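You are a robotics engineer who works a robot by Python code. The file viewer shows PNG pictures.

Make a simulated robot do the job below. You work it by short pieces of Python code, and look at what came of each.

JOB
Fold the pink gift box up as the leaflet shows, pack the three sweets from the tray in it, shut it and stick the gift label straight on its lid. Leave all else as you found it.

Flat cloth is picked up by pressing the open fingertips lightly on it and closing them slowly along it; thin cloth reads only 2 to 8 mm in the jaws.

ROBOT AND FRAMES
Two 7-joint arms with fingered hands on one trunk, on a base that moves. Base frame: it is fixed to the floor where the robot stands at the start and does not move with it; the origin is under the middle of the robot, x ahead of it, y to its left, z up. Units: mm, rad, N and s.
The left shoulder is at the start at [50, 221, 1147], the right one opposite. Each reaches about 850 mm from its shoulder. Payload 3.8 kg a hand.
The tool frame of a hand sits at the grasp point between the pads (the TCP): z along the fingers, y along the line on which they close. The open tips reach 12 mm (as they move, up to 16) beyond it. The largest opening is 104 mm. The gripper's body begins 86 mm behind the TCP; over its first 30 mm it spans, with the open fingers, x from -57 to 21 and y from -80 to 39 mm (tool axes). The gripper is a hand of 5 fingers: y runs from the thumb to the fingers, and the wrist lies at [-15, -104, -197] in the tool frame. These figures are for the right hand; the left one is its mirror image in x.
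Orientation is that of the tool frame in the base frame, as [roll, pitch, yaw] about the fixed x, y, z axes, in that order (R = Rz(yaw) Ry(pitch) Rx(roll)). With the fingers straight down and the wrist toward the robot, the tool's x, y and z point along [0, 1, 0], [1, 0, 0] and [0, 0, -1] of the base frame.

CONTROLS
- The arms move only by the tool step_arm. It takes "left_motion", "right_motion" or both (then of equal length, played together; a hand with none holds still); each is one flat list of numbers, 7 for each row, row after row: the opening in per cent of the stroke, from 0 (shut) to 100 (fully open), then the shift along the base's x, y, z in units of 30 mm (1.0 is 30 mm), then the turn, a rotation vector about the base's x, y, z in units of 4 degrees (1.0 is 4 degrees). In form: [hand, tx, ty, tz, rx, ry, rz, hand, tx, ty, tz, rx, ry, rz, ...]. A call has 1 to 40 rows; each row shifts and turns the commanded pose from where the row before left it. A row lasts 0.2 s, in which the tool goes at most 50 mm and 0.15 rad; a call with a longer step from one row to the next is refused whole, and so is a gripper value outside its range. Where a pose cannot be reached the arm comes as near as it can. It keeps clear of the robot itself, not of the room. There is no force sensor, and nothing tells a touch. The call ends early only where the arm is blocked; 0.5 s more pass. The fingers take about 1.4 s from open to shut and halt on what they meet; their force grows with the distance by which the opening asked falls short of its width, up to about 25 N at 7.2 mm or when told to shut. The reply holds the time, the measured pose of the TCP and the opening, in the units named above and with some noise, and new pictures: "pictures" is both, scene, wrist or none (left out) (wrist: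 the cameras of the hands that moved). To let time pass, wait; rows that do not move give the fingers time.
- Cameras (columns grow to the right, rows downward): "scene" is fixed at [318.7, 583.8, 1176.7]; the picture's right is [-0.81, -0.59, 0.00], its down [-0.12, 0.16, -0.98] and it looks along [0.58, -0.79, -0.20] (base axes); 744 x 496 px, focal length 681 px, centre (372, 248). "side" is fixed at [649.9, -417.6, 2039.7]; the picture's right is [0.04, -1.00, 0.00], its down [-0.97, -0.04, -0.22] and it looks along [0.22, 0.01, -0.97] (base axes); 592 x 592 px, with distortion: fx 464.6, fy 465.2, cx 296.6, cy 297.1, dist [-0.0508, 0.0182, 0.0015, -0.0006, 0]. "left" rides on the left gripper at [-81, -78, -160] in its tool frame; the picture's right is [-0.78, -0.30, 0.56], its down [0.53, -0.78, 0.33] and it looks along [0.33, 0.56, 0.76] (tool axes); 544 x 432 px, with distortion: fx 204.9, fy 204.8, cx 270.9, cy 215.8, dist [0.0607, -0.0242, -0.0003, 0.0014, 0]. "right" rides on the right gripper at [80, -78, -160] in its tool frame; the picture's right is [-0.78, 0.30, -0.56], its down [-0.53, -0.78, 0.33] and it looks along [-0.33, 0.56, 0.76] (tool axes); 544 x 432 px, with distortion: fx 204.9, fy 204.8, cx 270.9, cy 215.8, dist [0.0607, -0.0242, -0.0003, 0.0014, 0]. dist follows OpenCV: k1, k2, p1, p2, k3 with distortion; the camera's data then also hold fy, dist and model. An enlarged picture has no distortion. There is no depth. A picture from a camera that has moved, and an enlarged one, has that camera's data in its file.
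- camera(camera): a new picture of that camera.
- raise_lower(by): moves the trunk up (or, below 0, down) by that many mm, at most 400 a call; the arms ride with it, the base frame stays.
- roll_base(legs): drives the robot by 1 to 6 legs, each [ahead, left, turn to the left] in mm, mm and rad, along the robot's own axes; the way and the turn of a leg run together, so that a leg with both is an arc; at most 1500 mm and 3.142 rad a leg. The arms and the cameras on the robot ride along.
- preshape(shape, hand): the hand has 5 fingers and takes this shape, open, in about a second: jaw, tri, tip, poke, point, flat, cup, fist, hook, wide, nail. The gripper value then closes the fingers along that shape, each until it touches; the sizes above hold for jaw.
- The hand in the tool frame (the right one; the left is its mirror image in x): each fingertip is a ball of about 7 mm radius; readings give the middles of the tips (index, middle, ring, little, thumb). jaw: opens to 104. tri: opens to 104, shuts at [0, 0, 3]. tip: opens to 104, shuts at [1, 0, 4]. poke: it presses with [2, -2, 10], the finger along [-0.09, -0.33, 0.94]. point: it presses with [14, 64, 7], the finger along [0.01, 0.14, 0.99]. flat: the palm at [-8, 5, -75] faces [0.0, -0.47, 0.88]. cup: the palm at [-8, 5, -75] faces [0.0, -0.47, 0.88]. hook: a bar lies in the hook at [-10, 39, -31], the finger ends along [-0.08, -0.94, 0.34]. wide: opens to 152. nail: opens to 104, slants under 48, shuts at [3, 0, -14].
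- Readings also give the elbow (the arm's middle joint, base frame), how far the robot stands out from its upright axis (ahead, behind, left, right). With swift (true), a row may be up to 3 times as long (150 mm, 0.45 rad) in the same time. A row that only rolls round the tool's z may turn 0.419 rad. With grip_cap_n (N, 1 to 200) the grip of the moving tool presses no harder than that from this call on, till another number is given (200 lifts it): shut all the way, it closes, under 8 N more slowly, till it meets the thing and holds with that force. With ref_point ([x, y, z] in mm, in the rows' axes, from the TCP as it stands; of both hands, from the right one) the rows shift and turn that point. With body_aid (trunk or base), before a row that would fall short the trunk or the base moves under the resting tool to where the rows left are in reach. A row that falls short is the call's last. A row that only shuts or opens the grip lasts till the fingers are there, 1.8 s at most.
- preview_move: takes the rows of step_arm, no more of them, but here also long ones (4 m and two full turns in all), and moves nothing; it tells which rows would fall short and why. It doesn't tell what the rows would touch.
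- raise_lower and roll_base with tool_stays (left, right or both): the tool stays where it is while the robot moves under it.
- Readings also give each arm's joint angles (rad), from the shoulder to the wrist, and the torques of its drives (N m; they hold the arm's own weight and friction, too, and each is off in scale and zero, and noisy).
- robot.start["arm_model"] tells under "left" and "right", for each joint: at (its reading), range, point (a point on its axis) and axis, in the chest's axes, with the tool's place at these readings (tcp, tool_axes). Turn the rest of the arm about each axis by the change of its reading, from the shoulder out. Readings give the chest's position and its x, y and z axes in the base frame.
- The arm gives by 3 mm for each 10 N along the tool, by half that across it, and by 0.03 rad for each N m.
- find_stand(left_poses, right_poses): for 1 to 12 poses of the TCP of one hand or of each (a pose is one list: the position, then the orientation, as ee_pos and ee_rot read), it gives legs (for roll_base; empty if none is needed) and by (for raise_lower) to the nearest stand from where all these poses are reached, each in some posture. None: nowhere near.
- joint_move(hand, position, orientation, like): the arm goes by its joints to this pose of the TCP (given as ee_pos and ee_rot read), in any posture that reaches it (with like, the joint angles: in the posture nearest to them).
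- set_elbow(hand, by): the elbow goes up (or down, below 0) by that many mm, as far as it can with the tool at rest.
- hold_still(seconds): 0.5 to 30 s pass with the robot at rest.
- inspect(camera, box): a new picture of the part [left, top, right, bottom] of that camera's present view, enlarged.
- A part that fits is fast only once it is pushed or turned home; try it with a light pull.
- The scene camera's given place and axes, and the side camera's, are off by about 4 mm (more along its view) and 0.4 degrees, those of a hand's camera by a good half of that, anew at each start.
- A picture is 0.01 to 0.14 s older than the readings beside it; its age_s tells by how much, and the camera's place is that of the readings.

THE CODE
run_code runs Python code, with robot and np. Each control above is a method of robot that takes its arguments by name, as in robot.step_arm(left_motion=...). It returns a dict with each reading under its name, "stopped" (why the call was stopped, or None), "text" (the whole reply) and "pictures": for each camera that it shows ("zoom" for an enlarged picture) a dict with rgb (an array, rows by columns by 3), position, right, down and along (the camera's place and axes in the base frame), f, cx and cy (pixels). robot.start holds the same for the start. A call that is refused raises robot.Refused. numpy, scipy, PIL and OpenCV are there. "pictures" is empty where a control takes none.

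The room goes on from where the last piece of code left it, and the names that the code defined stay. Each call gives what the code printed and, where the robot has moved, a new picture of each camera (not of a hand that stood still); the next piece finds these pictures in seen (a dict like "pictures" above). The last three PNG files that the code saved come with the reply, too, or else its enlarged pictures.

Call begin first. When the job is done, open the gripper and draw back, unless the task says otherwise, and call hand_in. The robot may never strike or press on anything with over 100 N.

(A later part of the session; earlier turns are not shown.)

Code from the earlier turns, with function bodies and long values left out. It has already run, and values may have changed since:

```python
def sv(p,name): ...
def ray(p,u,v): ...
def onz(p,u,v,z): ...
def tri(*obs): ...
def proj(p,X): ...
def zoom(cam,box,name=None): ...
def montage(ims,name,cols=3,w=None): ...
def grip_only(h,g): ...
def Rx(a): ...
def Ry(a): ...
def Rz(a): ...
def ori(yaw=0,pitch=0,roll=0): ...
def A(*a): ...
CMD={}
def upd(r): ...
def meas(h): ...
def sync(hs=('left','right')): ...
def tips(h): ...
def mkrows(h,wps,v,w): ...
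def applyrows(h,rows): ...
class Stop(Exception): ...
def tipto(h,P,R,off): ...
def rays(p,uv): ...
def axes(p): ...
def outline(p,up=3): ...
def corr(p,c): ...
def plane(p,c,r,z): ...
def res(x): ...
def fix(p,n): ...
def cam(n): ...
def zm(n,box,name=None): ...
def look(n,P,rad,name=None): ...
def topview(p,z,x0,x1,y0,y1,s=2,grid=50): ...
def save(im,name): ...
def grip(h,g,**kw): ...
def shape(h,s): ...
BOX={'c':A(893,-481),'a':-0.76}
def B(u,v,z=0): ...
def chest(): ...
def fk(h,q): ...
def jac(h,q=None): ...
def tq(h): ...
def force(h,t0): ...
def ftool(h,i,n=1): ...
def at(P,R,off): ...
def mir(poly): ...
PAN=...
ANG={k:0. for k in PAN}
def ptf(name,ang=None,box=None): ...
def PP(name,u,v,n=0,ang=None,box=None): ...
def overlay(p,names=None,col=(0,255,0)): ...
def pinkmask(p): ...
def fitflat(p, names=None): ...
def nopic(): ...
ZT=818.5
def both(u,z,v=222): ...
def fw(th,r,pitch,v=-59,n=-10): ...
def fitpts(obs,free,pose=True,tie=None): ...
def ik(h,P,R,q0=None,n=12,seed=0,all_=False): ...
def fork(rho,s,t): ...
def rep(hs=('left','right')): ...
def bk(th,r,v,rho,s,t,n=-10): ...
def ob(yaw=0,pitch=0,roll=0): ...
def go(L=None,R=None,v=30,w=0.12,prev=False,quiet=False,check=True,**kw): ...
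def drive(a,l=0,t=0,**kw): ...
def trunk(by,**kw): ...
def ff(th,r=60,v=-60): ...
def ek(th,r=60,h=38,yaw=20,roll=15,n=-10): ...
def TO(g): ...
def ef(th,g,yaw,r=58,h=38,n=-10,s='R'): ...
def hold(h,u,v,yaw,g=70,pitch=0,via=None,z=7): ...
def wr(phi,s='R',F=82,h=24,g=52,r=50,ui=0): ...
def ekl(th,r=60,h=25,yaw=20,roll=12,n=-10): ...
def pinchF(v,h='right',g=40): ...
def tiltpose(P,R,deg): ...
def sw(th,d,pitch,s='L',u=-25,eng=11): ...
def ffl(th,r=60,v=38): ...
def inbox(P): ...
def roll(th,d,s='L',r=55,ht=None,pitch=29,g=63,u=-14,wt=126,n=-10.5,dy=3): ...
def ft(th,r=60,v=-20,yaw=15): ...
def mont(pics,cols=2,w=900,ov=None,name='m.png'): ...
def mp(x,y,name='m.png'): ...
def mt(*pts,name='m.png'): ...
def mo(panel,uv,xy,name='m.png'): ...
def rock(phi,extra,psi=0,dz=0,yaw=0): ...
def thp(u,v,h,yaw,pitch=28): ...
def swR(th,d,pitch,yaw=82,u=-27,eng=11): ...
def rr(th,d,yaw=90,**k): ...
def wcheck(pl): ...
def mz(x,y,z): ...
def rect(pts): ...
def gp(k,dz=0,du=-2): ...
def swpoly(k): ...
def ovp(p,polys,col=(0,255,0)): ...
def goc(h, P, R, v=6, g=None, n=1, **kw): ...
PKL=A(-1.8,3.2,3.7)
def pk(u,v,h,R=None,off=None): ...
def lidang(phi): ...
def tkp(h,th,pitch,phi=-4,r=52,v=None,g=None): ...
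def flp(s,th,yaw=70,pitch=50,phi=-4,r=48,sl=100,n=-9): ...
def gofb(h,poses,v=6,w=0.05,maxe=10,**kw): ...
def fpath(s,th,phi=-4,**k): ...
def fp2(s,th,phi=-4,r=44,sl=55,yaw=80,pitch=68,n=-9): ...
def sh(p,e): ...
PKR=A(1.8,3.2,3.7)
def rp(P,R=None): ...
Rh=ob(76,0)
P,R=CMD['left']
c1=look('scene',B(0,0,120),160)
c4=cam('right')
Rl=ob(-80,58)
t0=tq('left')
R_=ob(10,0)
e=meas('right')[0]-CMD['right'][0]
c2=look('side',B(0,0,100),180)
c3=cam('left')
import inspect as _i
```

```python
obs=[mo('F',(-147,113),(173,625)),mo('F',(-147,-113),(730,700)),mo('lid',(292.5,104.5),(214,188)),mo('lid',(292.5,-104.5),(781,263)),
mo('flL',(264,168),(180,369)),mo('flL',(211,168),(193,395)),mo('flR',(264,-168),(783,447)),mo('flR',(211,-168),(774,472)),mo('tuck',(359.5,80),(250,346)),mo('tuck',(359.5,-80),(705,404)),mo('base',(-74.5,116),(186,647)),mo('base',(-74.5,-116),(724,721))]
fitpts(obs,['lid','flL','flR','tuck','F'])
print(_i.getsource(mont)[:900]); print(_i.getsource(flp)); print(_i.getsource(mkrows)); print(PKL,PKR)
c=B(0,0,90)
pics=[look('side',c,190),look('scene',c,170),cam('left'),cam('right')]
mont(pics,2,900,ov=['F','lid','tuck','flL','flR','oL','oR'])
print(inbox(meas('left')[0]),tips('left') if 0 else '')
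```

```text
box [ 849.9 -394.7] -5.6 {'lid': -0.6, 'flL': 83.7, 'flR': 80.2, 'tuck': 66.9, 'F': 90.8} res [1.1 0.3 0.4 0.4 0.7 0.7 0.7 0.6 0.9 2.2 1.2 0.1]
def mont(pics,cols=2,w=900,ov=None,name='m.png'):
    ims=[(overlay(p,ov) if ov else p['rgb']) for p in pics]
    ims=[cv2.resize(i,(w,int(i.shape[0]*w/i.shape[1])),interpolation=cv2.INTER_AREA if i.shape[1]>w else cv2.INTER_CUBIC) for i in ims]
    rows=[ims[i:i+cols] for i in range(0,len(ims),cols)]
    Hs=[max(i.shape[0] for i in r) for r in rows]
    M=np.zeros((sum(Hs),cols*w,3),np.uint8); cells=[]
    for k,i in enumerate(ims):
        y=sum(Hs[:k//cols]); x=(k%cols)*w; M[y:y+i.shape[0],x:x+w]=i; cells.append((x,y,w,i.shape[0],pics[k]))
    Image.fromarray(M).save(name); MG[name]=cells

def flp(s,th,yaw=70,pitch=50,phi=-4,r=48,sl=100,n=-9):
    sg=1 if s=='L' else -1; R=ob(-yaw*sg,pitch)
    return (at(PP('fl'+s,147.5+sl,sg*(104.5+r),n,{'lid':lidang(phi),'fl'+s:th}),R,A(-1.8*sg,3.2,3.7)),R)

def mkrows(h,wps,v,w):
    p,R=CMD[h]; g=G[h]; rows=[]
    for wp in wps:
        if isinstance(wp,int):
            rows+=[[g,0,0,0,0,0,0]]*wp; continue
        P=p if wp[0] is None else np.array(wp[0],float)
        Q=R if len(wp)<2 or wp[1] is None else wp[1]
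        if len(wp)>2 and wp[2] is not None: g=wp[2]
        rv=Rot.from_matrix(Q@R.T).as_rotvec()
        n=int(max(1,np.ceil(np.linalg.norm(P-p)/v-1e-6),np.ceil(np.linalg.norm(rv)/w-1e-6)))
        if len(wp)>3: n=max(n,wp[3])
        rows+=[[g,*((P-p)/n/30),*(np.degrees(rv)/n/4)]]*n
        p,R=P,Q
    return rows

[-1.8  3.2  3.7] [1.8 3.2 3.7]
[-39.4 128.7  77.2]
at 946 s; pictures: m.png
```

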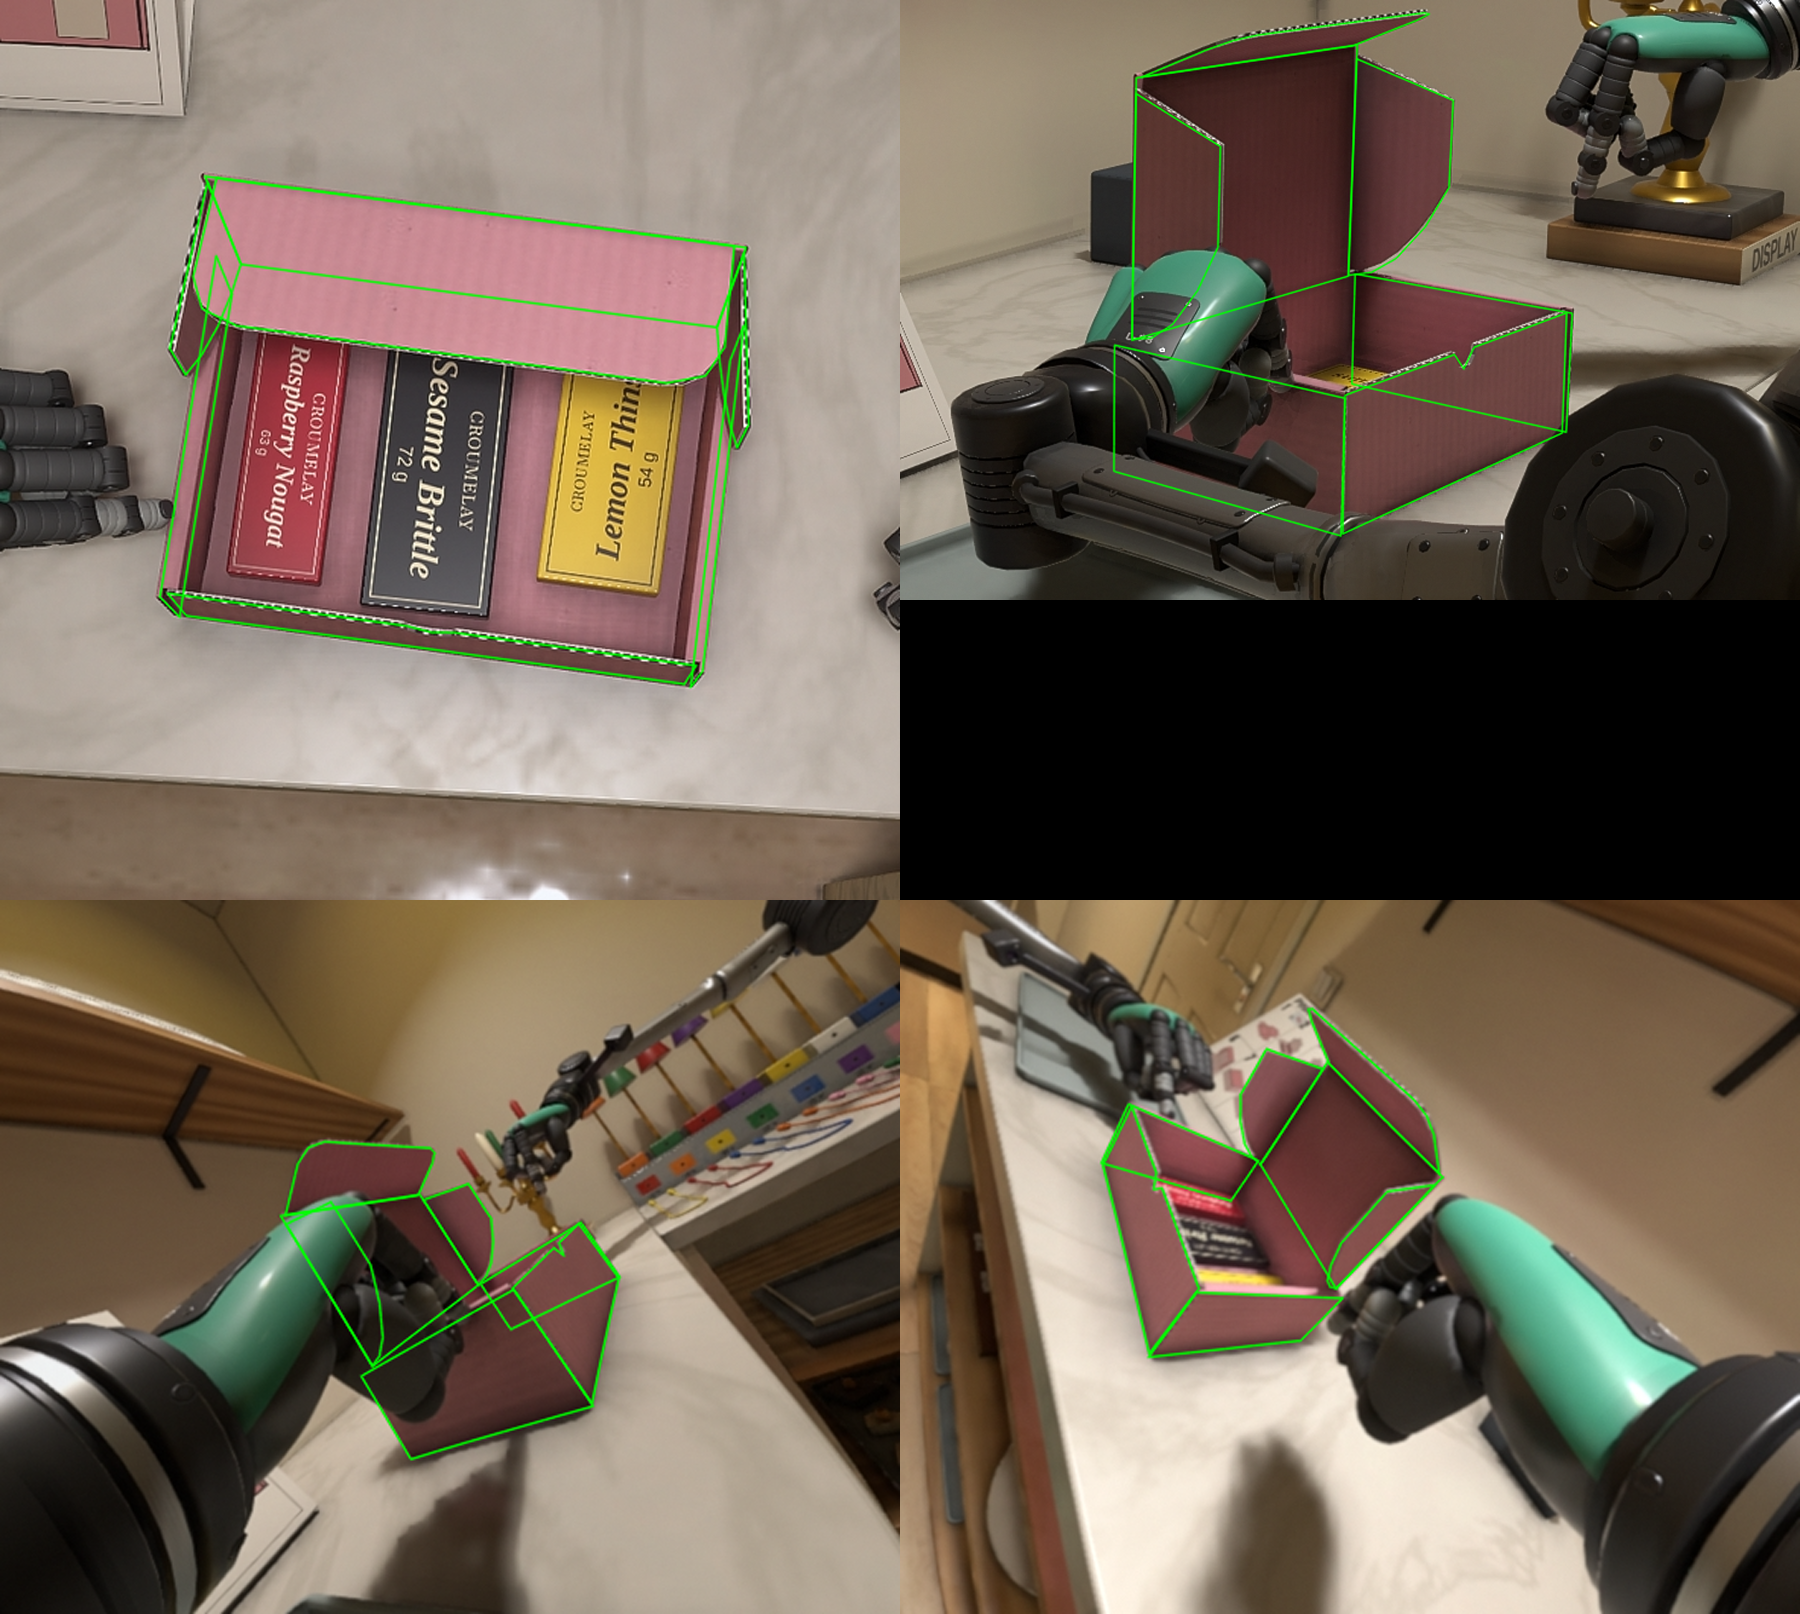

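```python
def fl(s,th,phi,r=38,sl=104,n=-9,pitch=62): return flp(s,th,yaw=80,pitch=pitch,sl=sl,phi=phi,r=r,n=n)
wcheck([fl('R',80,1,n=-30),fl('R',106,1),fl('R',106,30),fl('R',106,60)])
pL=fl('L',84,1,n=-28); pR=fl('R',80,1,n=-28)
L=[(CMD['left'][0]+A(0,25,25),None),(pL[0]+A(-10,25,0),pL[1]),pL]
Rr=[(pR[0]+A(-30,-30,0),pR[1]),pR]
go(L=L,R=Rr,v=20,prev=True)
seq=lambda s:[fl(s,106,1)]+[fl(s,106,p) for p in (10,20,30,40,50,60)]
go(L=L+seq('L'),R=Rr+seq('R'),v=30,prev=True)
nopic()
```

```text
[  39.8 -145.7  176.8] W [ 829.8 -762.2  996. ] 143.0 ()
[  33.  -107.7  176.7] W [ 826.8 -723.7  995.9] 180.0 ()
[ -12.  -107.7  144. ] W [ 782.  -719.3  963.1] 202.0 ()
[ -35.8 -107.7   91.6] W [ 758.3 -717.   910.8] 217.0 ()
10 rows: every row is in reach
17 rows: every row is in reach
at 946 s; pictures: scene, side, a.png
```

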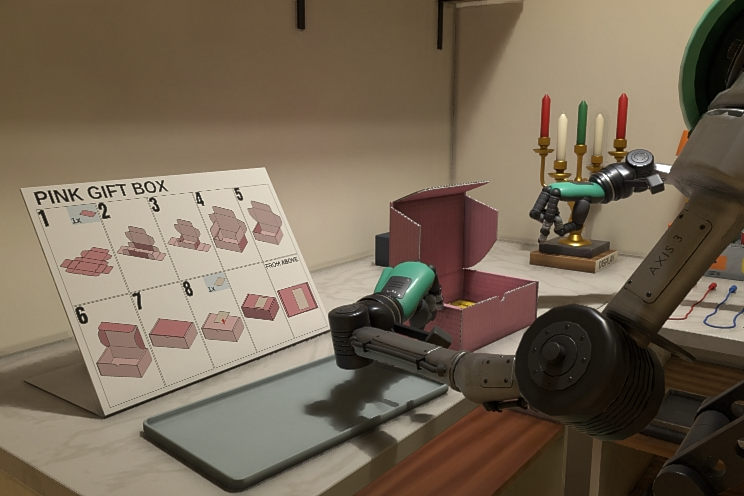

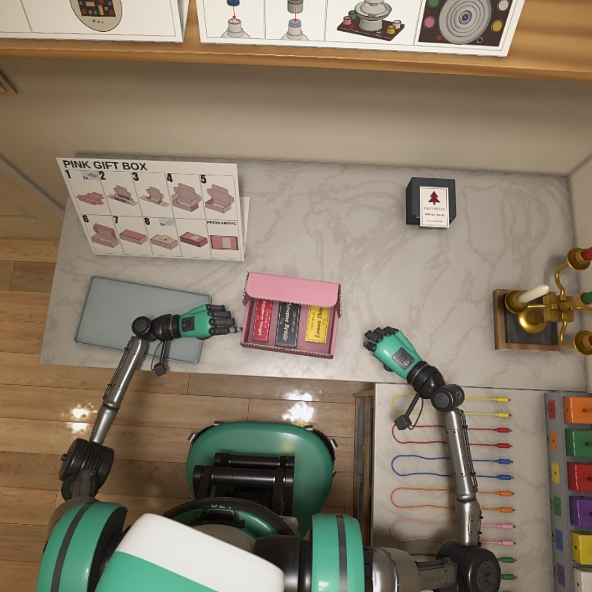

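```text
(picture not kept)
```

```python
Rr=[(pR[0]+A(-35,-10,0),pR[1]),pR]
go(L=L+[1],R=Rr+[1],v=18)
for h in ('left','right'): print(h,inbox(meas(h)[0]),meas(h)[0]-CMD[h][0])
c=B(0,0,120)
mont([look('side',c,200),look('scene',c,170)],2,900,ov=['F','lid','tuck','flL','flR'])
```

```text
L [ 901.1 -259.3  996.5] err [ 0.5 -1.6  1.2] [ 0.3 -0.1 -0.1] w 0.0 q [0.79, 0.34, -0.48, 1.04, 2.27, -1.28, -1.58] el [ 575.   18. 1014.]
R [ 873.5 -542.2  996.2] err [-1.6 -0.6  0.9] [ 0.1  0.1 -0.2] w 0.0 q [0.57, 0.62, -0.1, 1.08, 2.32, -1.5, -1.55] el [ 507. -677. 1013.]
left [ 37.8 139.8 178. ] [ 0.5 -1.6  1.2]
right [  37.9 -144.5  177.7] [-1.6 -0.6  0.9]
at 948 s; pictures: scene, right, left, side, m.png
```

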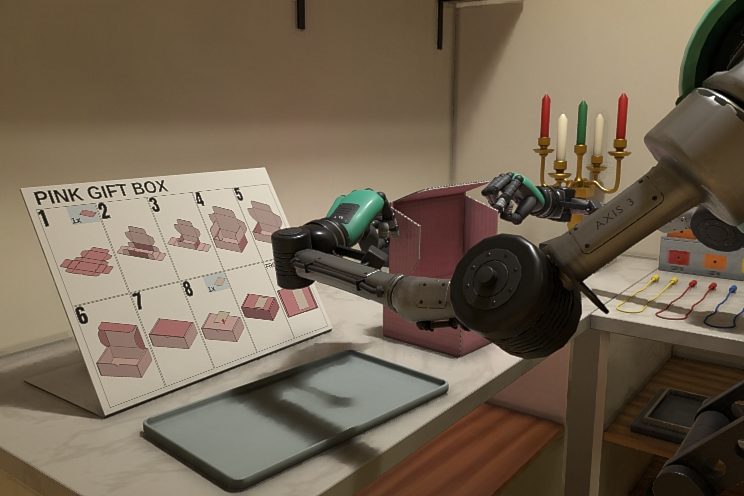

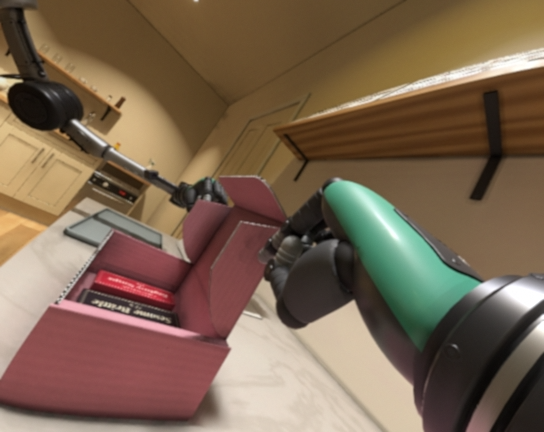

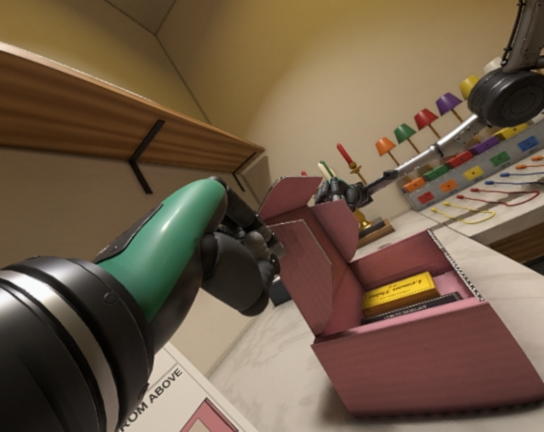

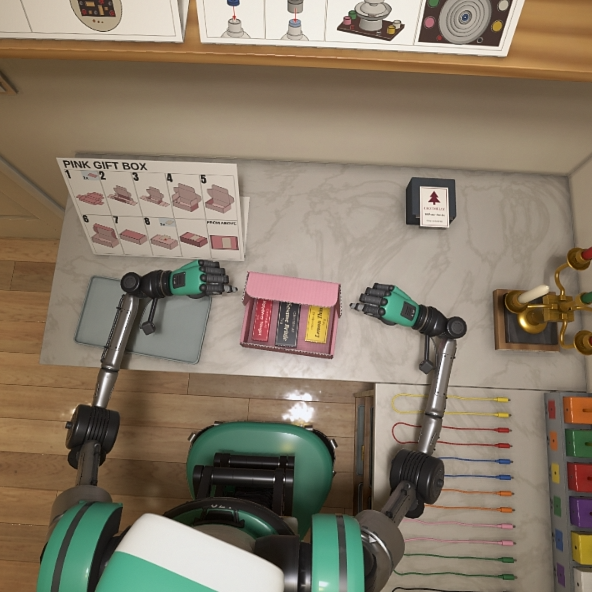

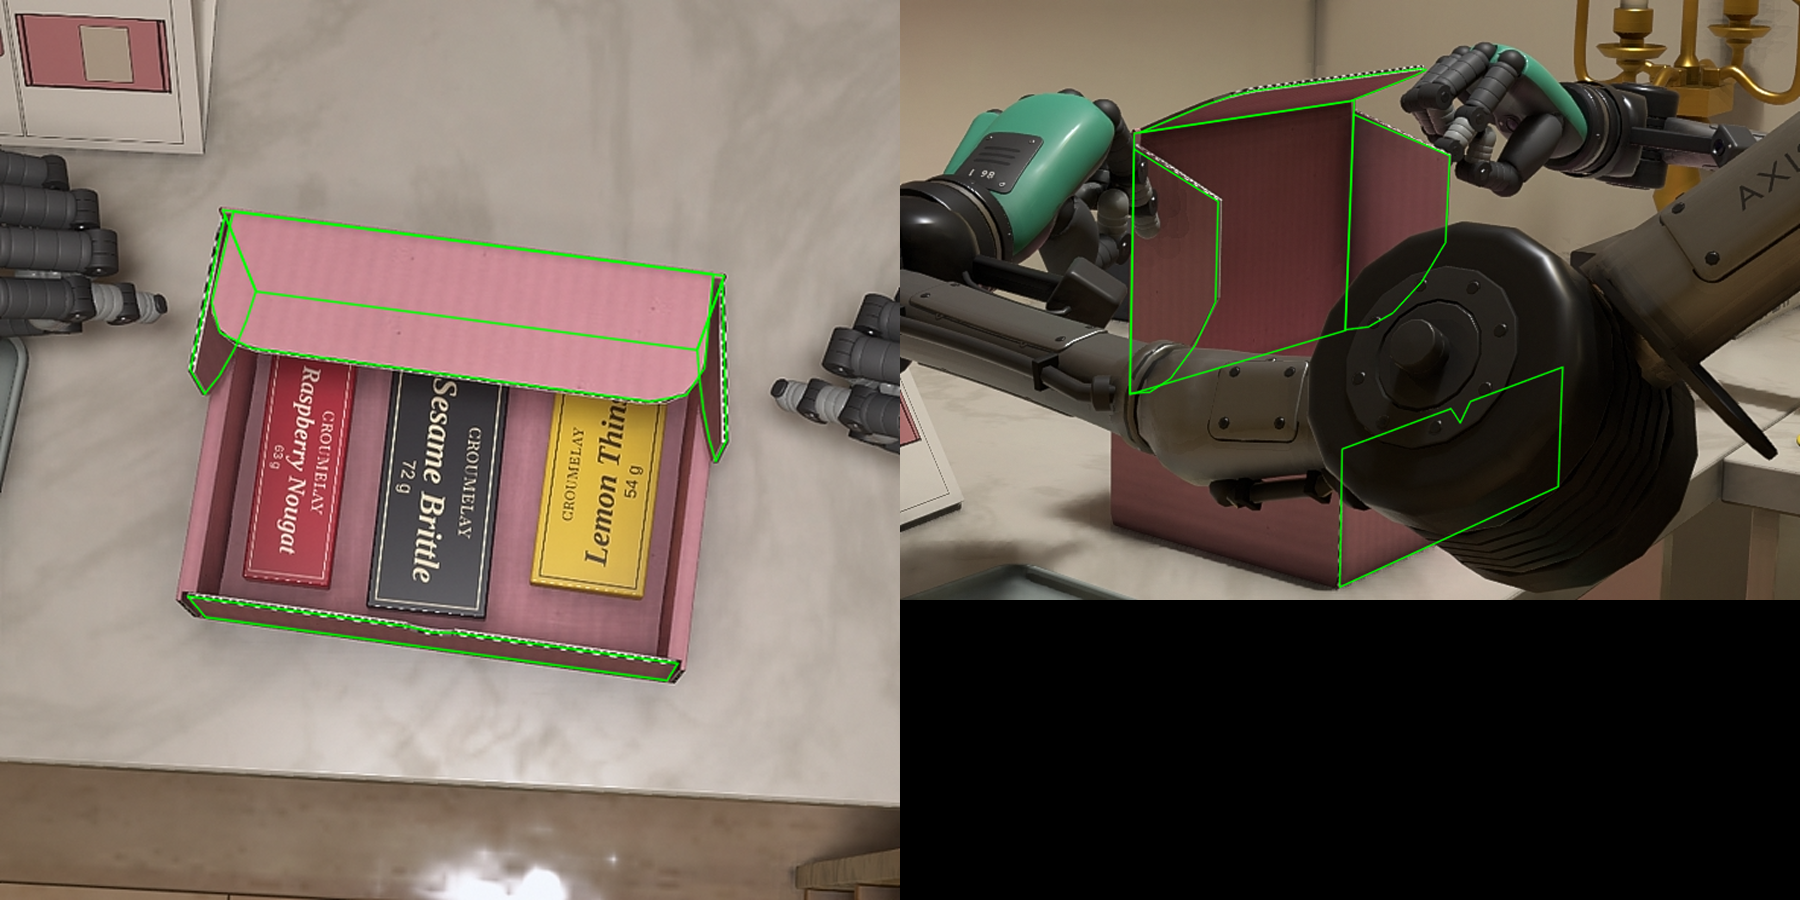

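```python
go(L=[fl('L',84,1,n=-10)+(None,4),fl('L',106,1)+(None,6),1],R=[fl('R',80,1,n=-10)+(None,4),fl('R',110,1)+(None,6),1],v=8)
ANG.update(flL=107,flR=109)
mont([look('side',c,200),look('scene',c,170),look('left',c,150),look('right',c,150)],2,900,ov=['F','lid','tuck','flL','flR'])
```

```text
L [ 892.8 -291.4  997.6] err [-0.4 -0.6  2.4] [ 0.3 -0.1 -0.1] w 0.0 q [0.76, 0.3, -0.5, 1.1, 2.24, -1.22, -1.57] el [ 567.    8. 1007.]
R [ 869.7 -502.7  995.2] err [-3.  -0.3 -0. ] [ 0.1  0.1 -0.3] w 0.0 q [0.51, 0.59, -0.11, 1.21, 2.29, -1.41, -1.52] el [ 500. -668.  998.]
at 951 s; pictures: scene, right, left, side, m.png
```

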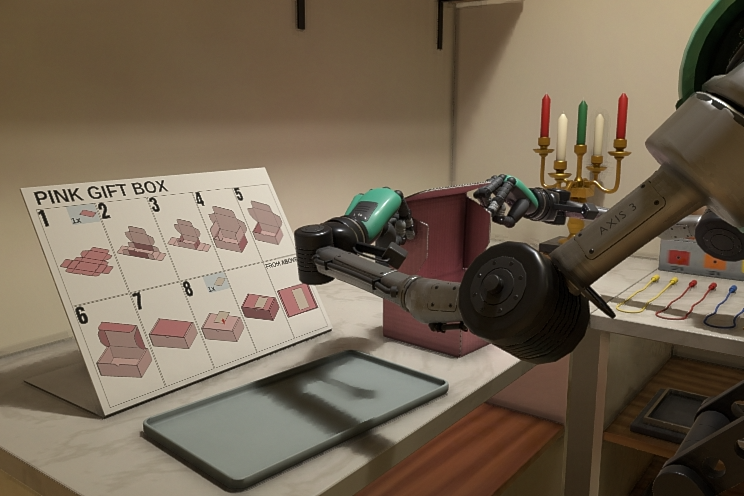

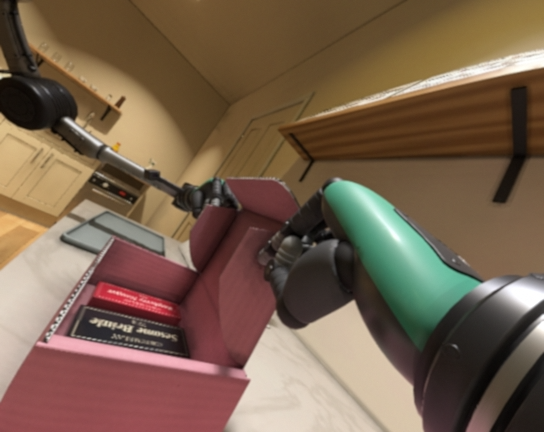

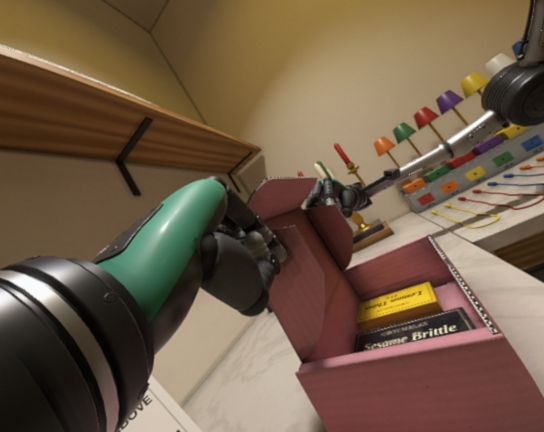

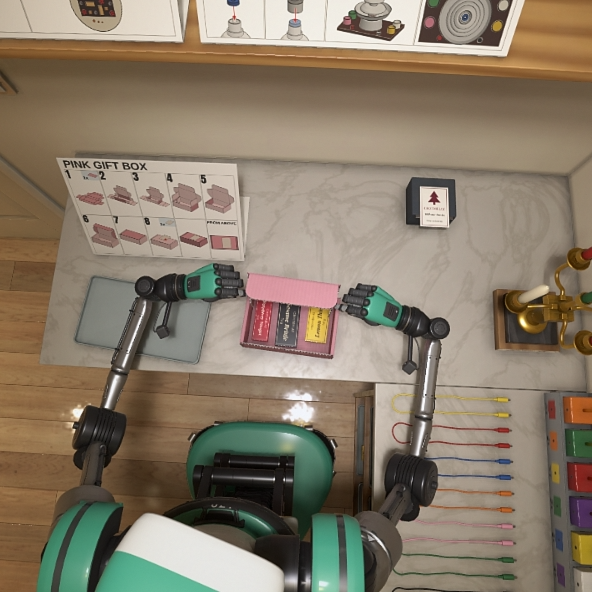

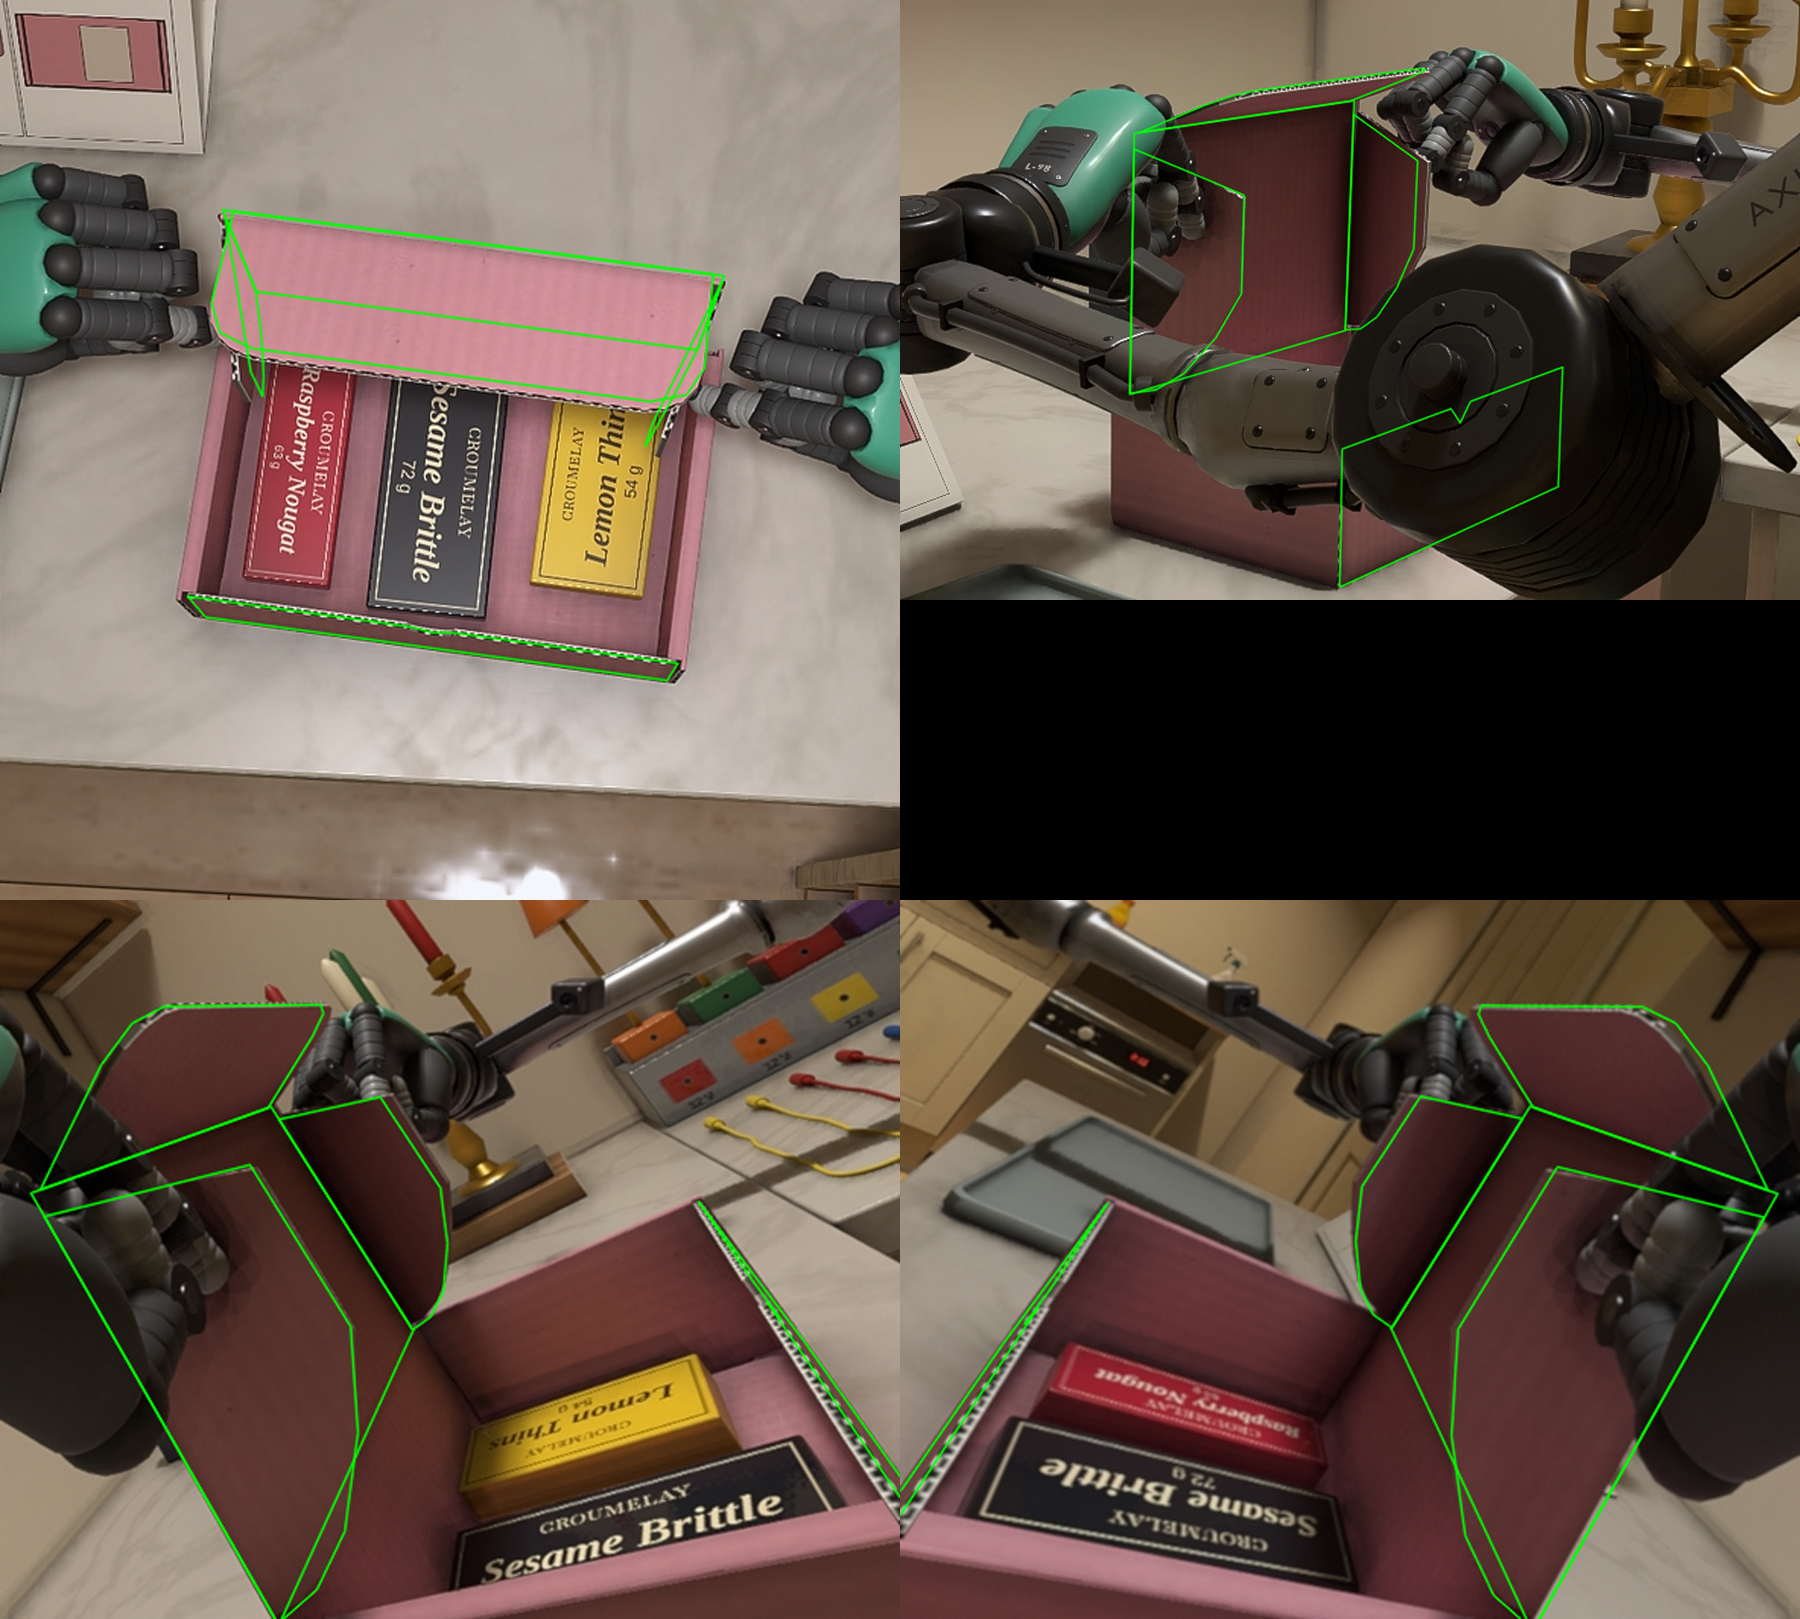

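```python
TL,TR=110,114
go(L=[fl('L',TL,2)+(None,2)]+[fl('L',TL,p) for p in (6,10,14,18,22,25,28)]+[1],R=[fl('R',TR,2)+(None,2)]+[fl('R',TR,p) for p in (6,10,14,18,22,25,28)]+[1],v=5)
ANG.update(lid=lidang(28),flL=106,flR=107)
c=B(0,0,110)
mont([look('side',c,200),look('scene',c,170),look('left',c,150),look('right',c,150)],2,900,ov=['F','lid','tuck','flL','flR'])
```

```text
L [ 851.4 -291.5  968.4] err [ 0.5 -2.1  2.9] [0.  0.2 0. ] w 0.0 q [0.59, 0.36, -0.49, 1.28, 2.25, -1.16, -1.59] el [530.  26. 982.]
R [ 828.9 -496.5  965.8] err [-2.1 -0.8  0.1] [ 0.1  0.1 -0.3] w 0.0 q [0.32, 0.6, -0.06, 1.35, 2.33, -1.37, -1.57] el [ 458. -670.  984.]
at 955 s; pictures: scene, right, left, side, m.png
```

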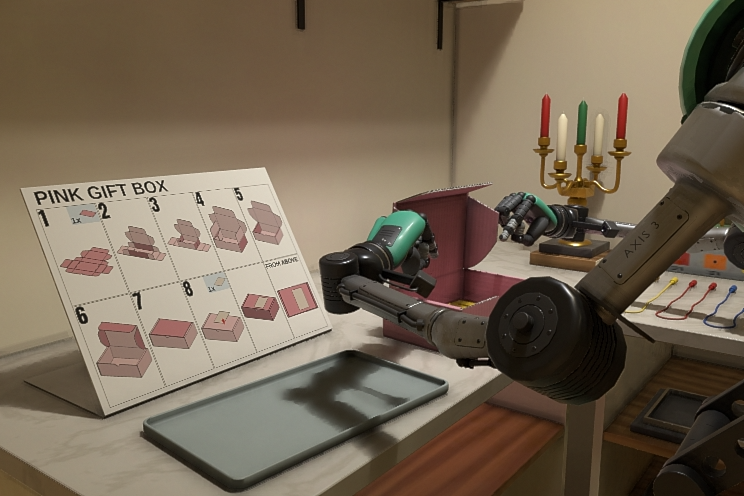

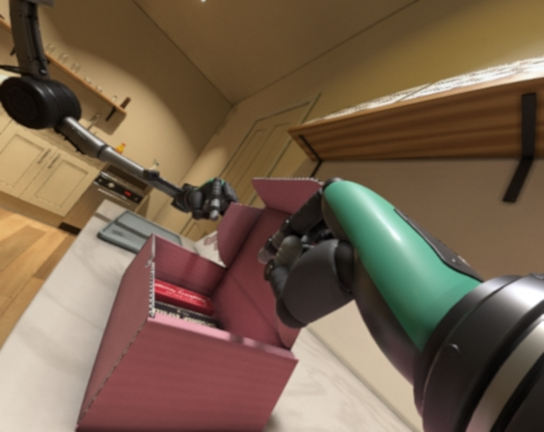

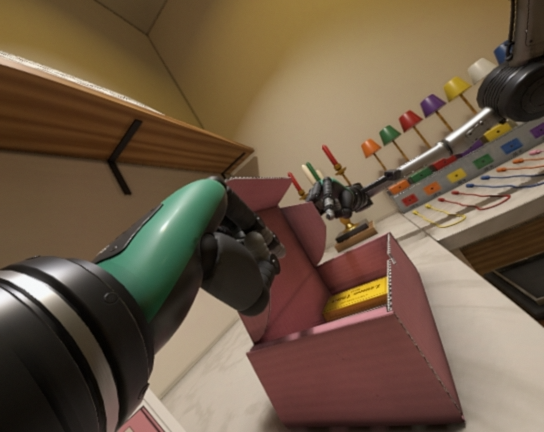

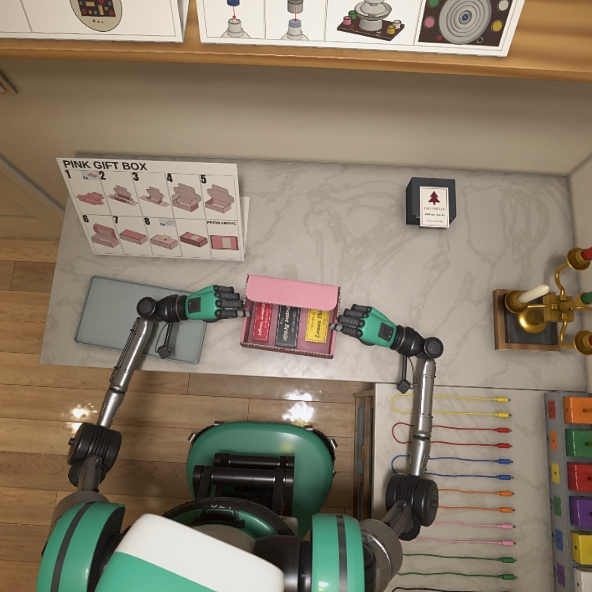

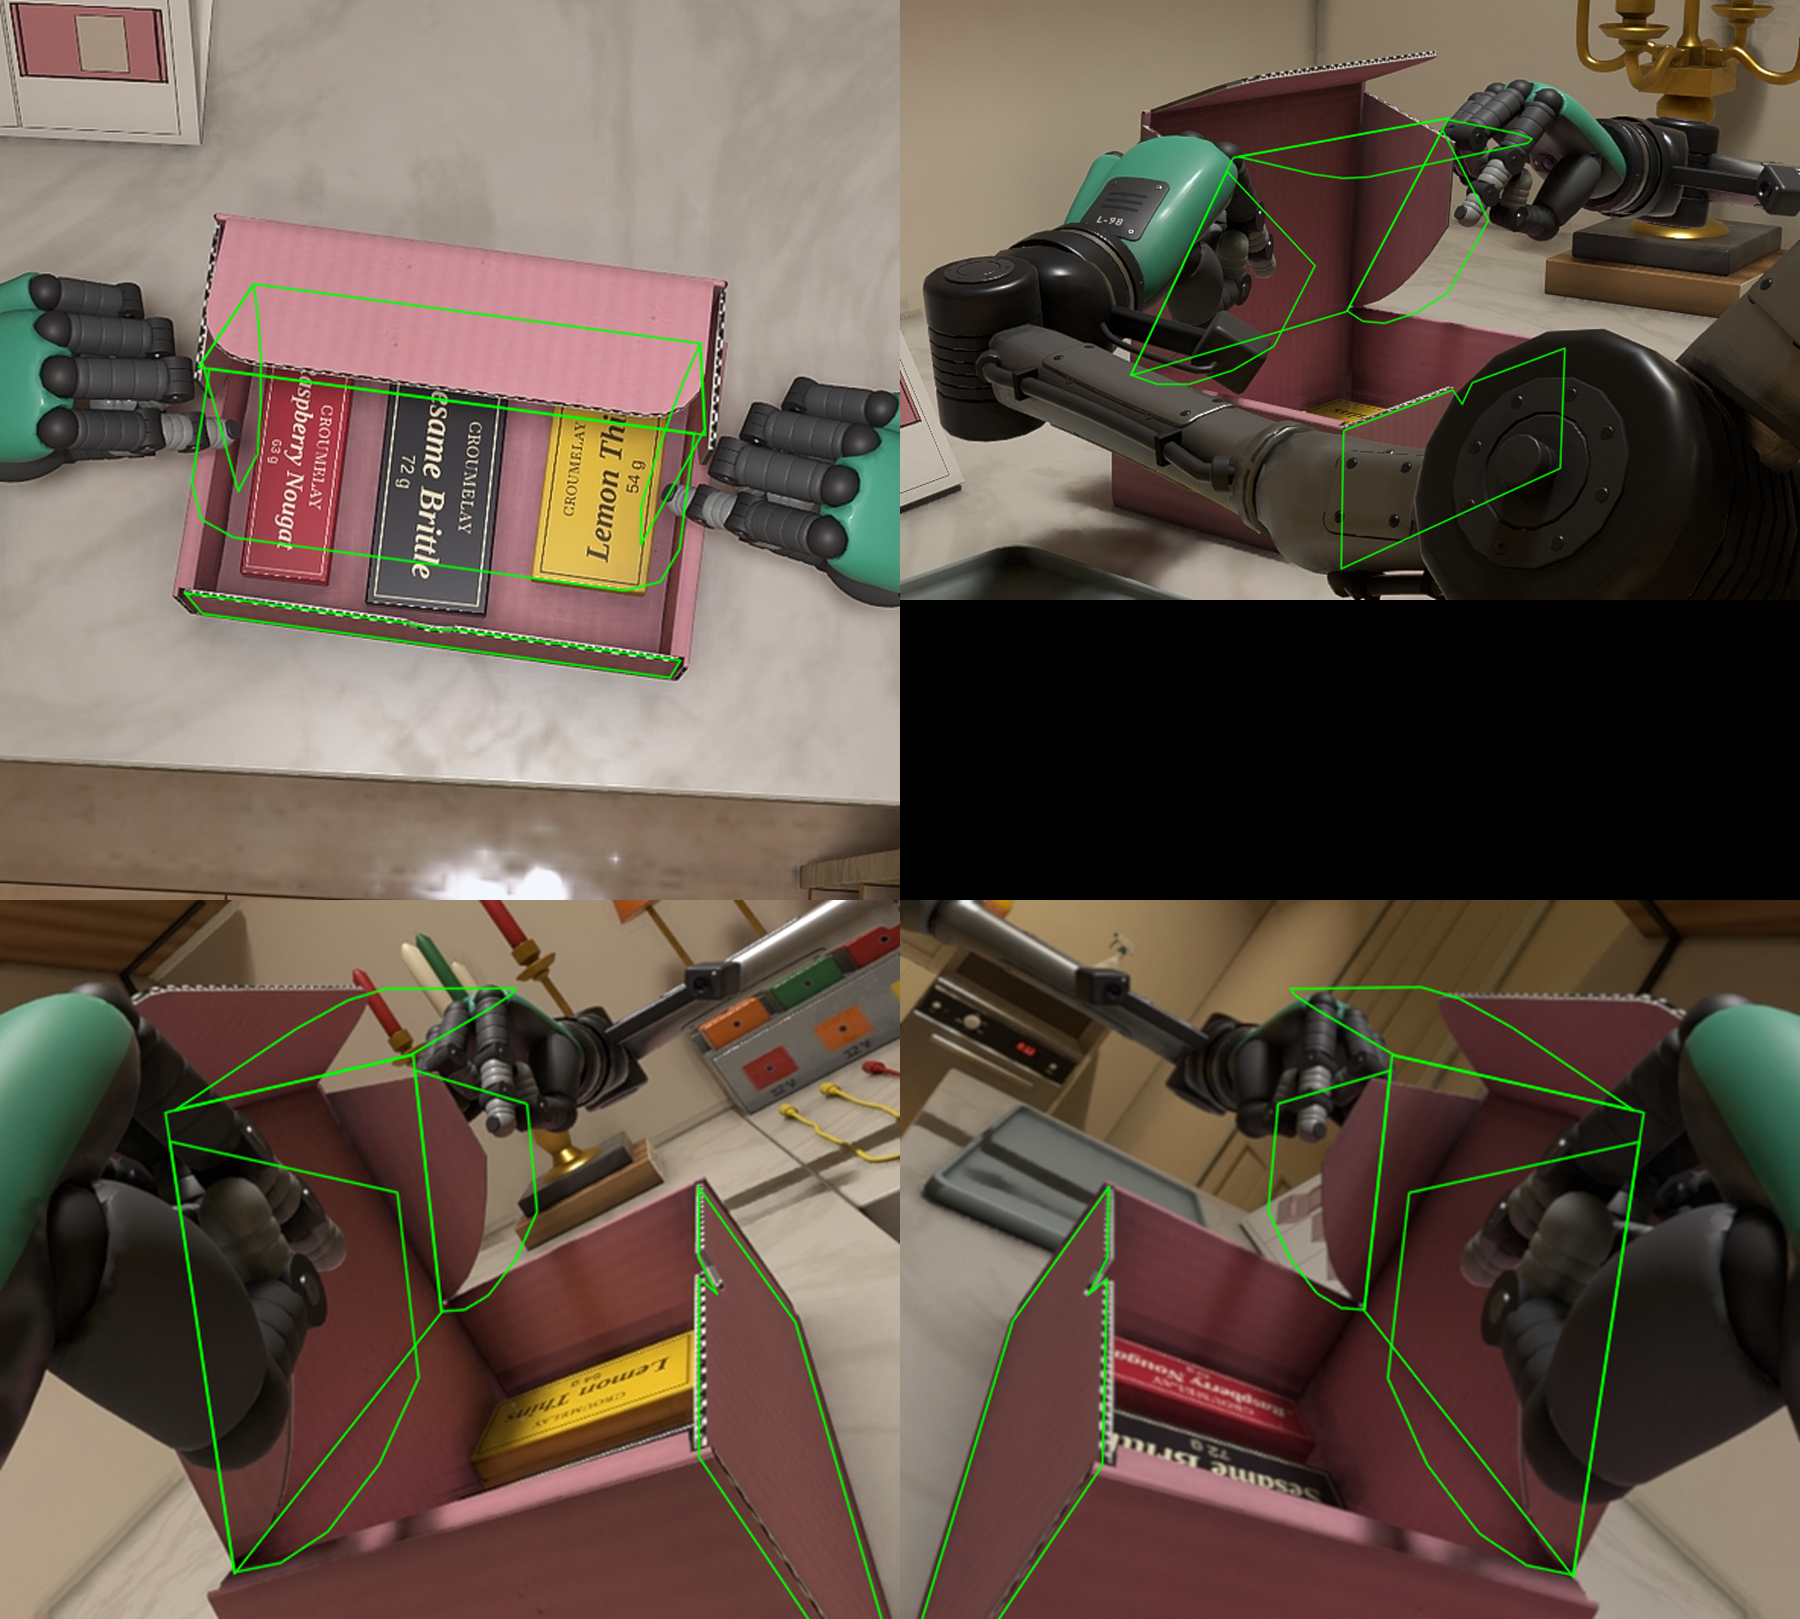

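```python
go(L=[(CMD['left'][0]+Rz(BOX['a'])@A(-45,15,0),None),(CMD['left'][0]+Rz(BOX['a'])@A(-70,60,10),None)],R=[(CMD['right'][0]+Rz(BOX['a'])@A(-45,-15,0),None),(CMD['right'][0]+Rz(BOX['a'])@A(-70,-60,30),None)],v=15)
ANG.update(lid=lidang(4),flL=86,flR=86)
mont([look('side',c,170),look('scene',c,150)],2,940)
```

```text
L [ 786.8 -223.5  977.3] err [-0.3 -0.7  1.8] [0.1 0.1 0.1] w 0.0 q [0.35, 0.58, -0.36, 1.59, 2.33, -1.17, -1.54] el [469.  86. 974.]
R [ 752.6 -548.   997. ] err [-2.9  0.5  1.3] [-0.1  0.1 -0. ] w 0.0 q [0.0, 0.73, 0.2, 1.6, 2.45, -1.41, -1.51] el [ 384. -705.  995.]
at 957 s; pictures: scene, right, left, side, m.png
```

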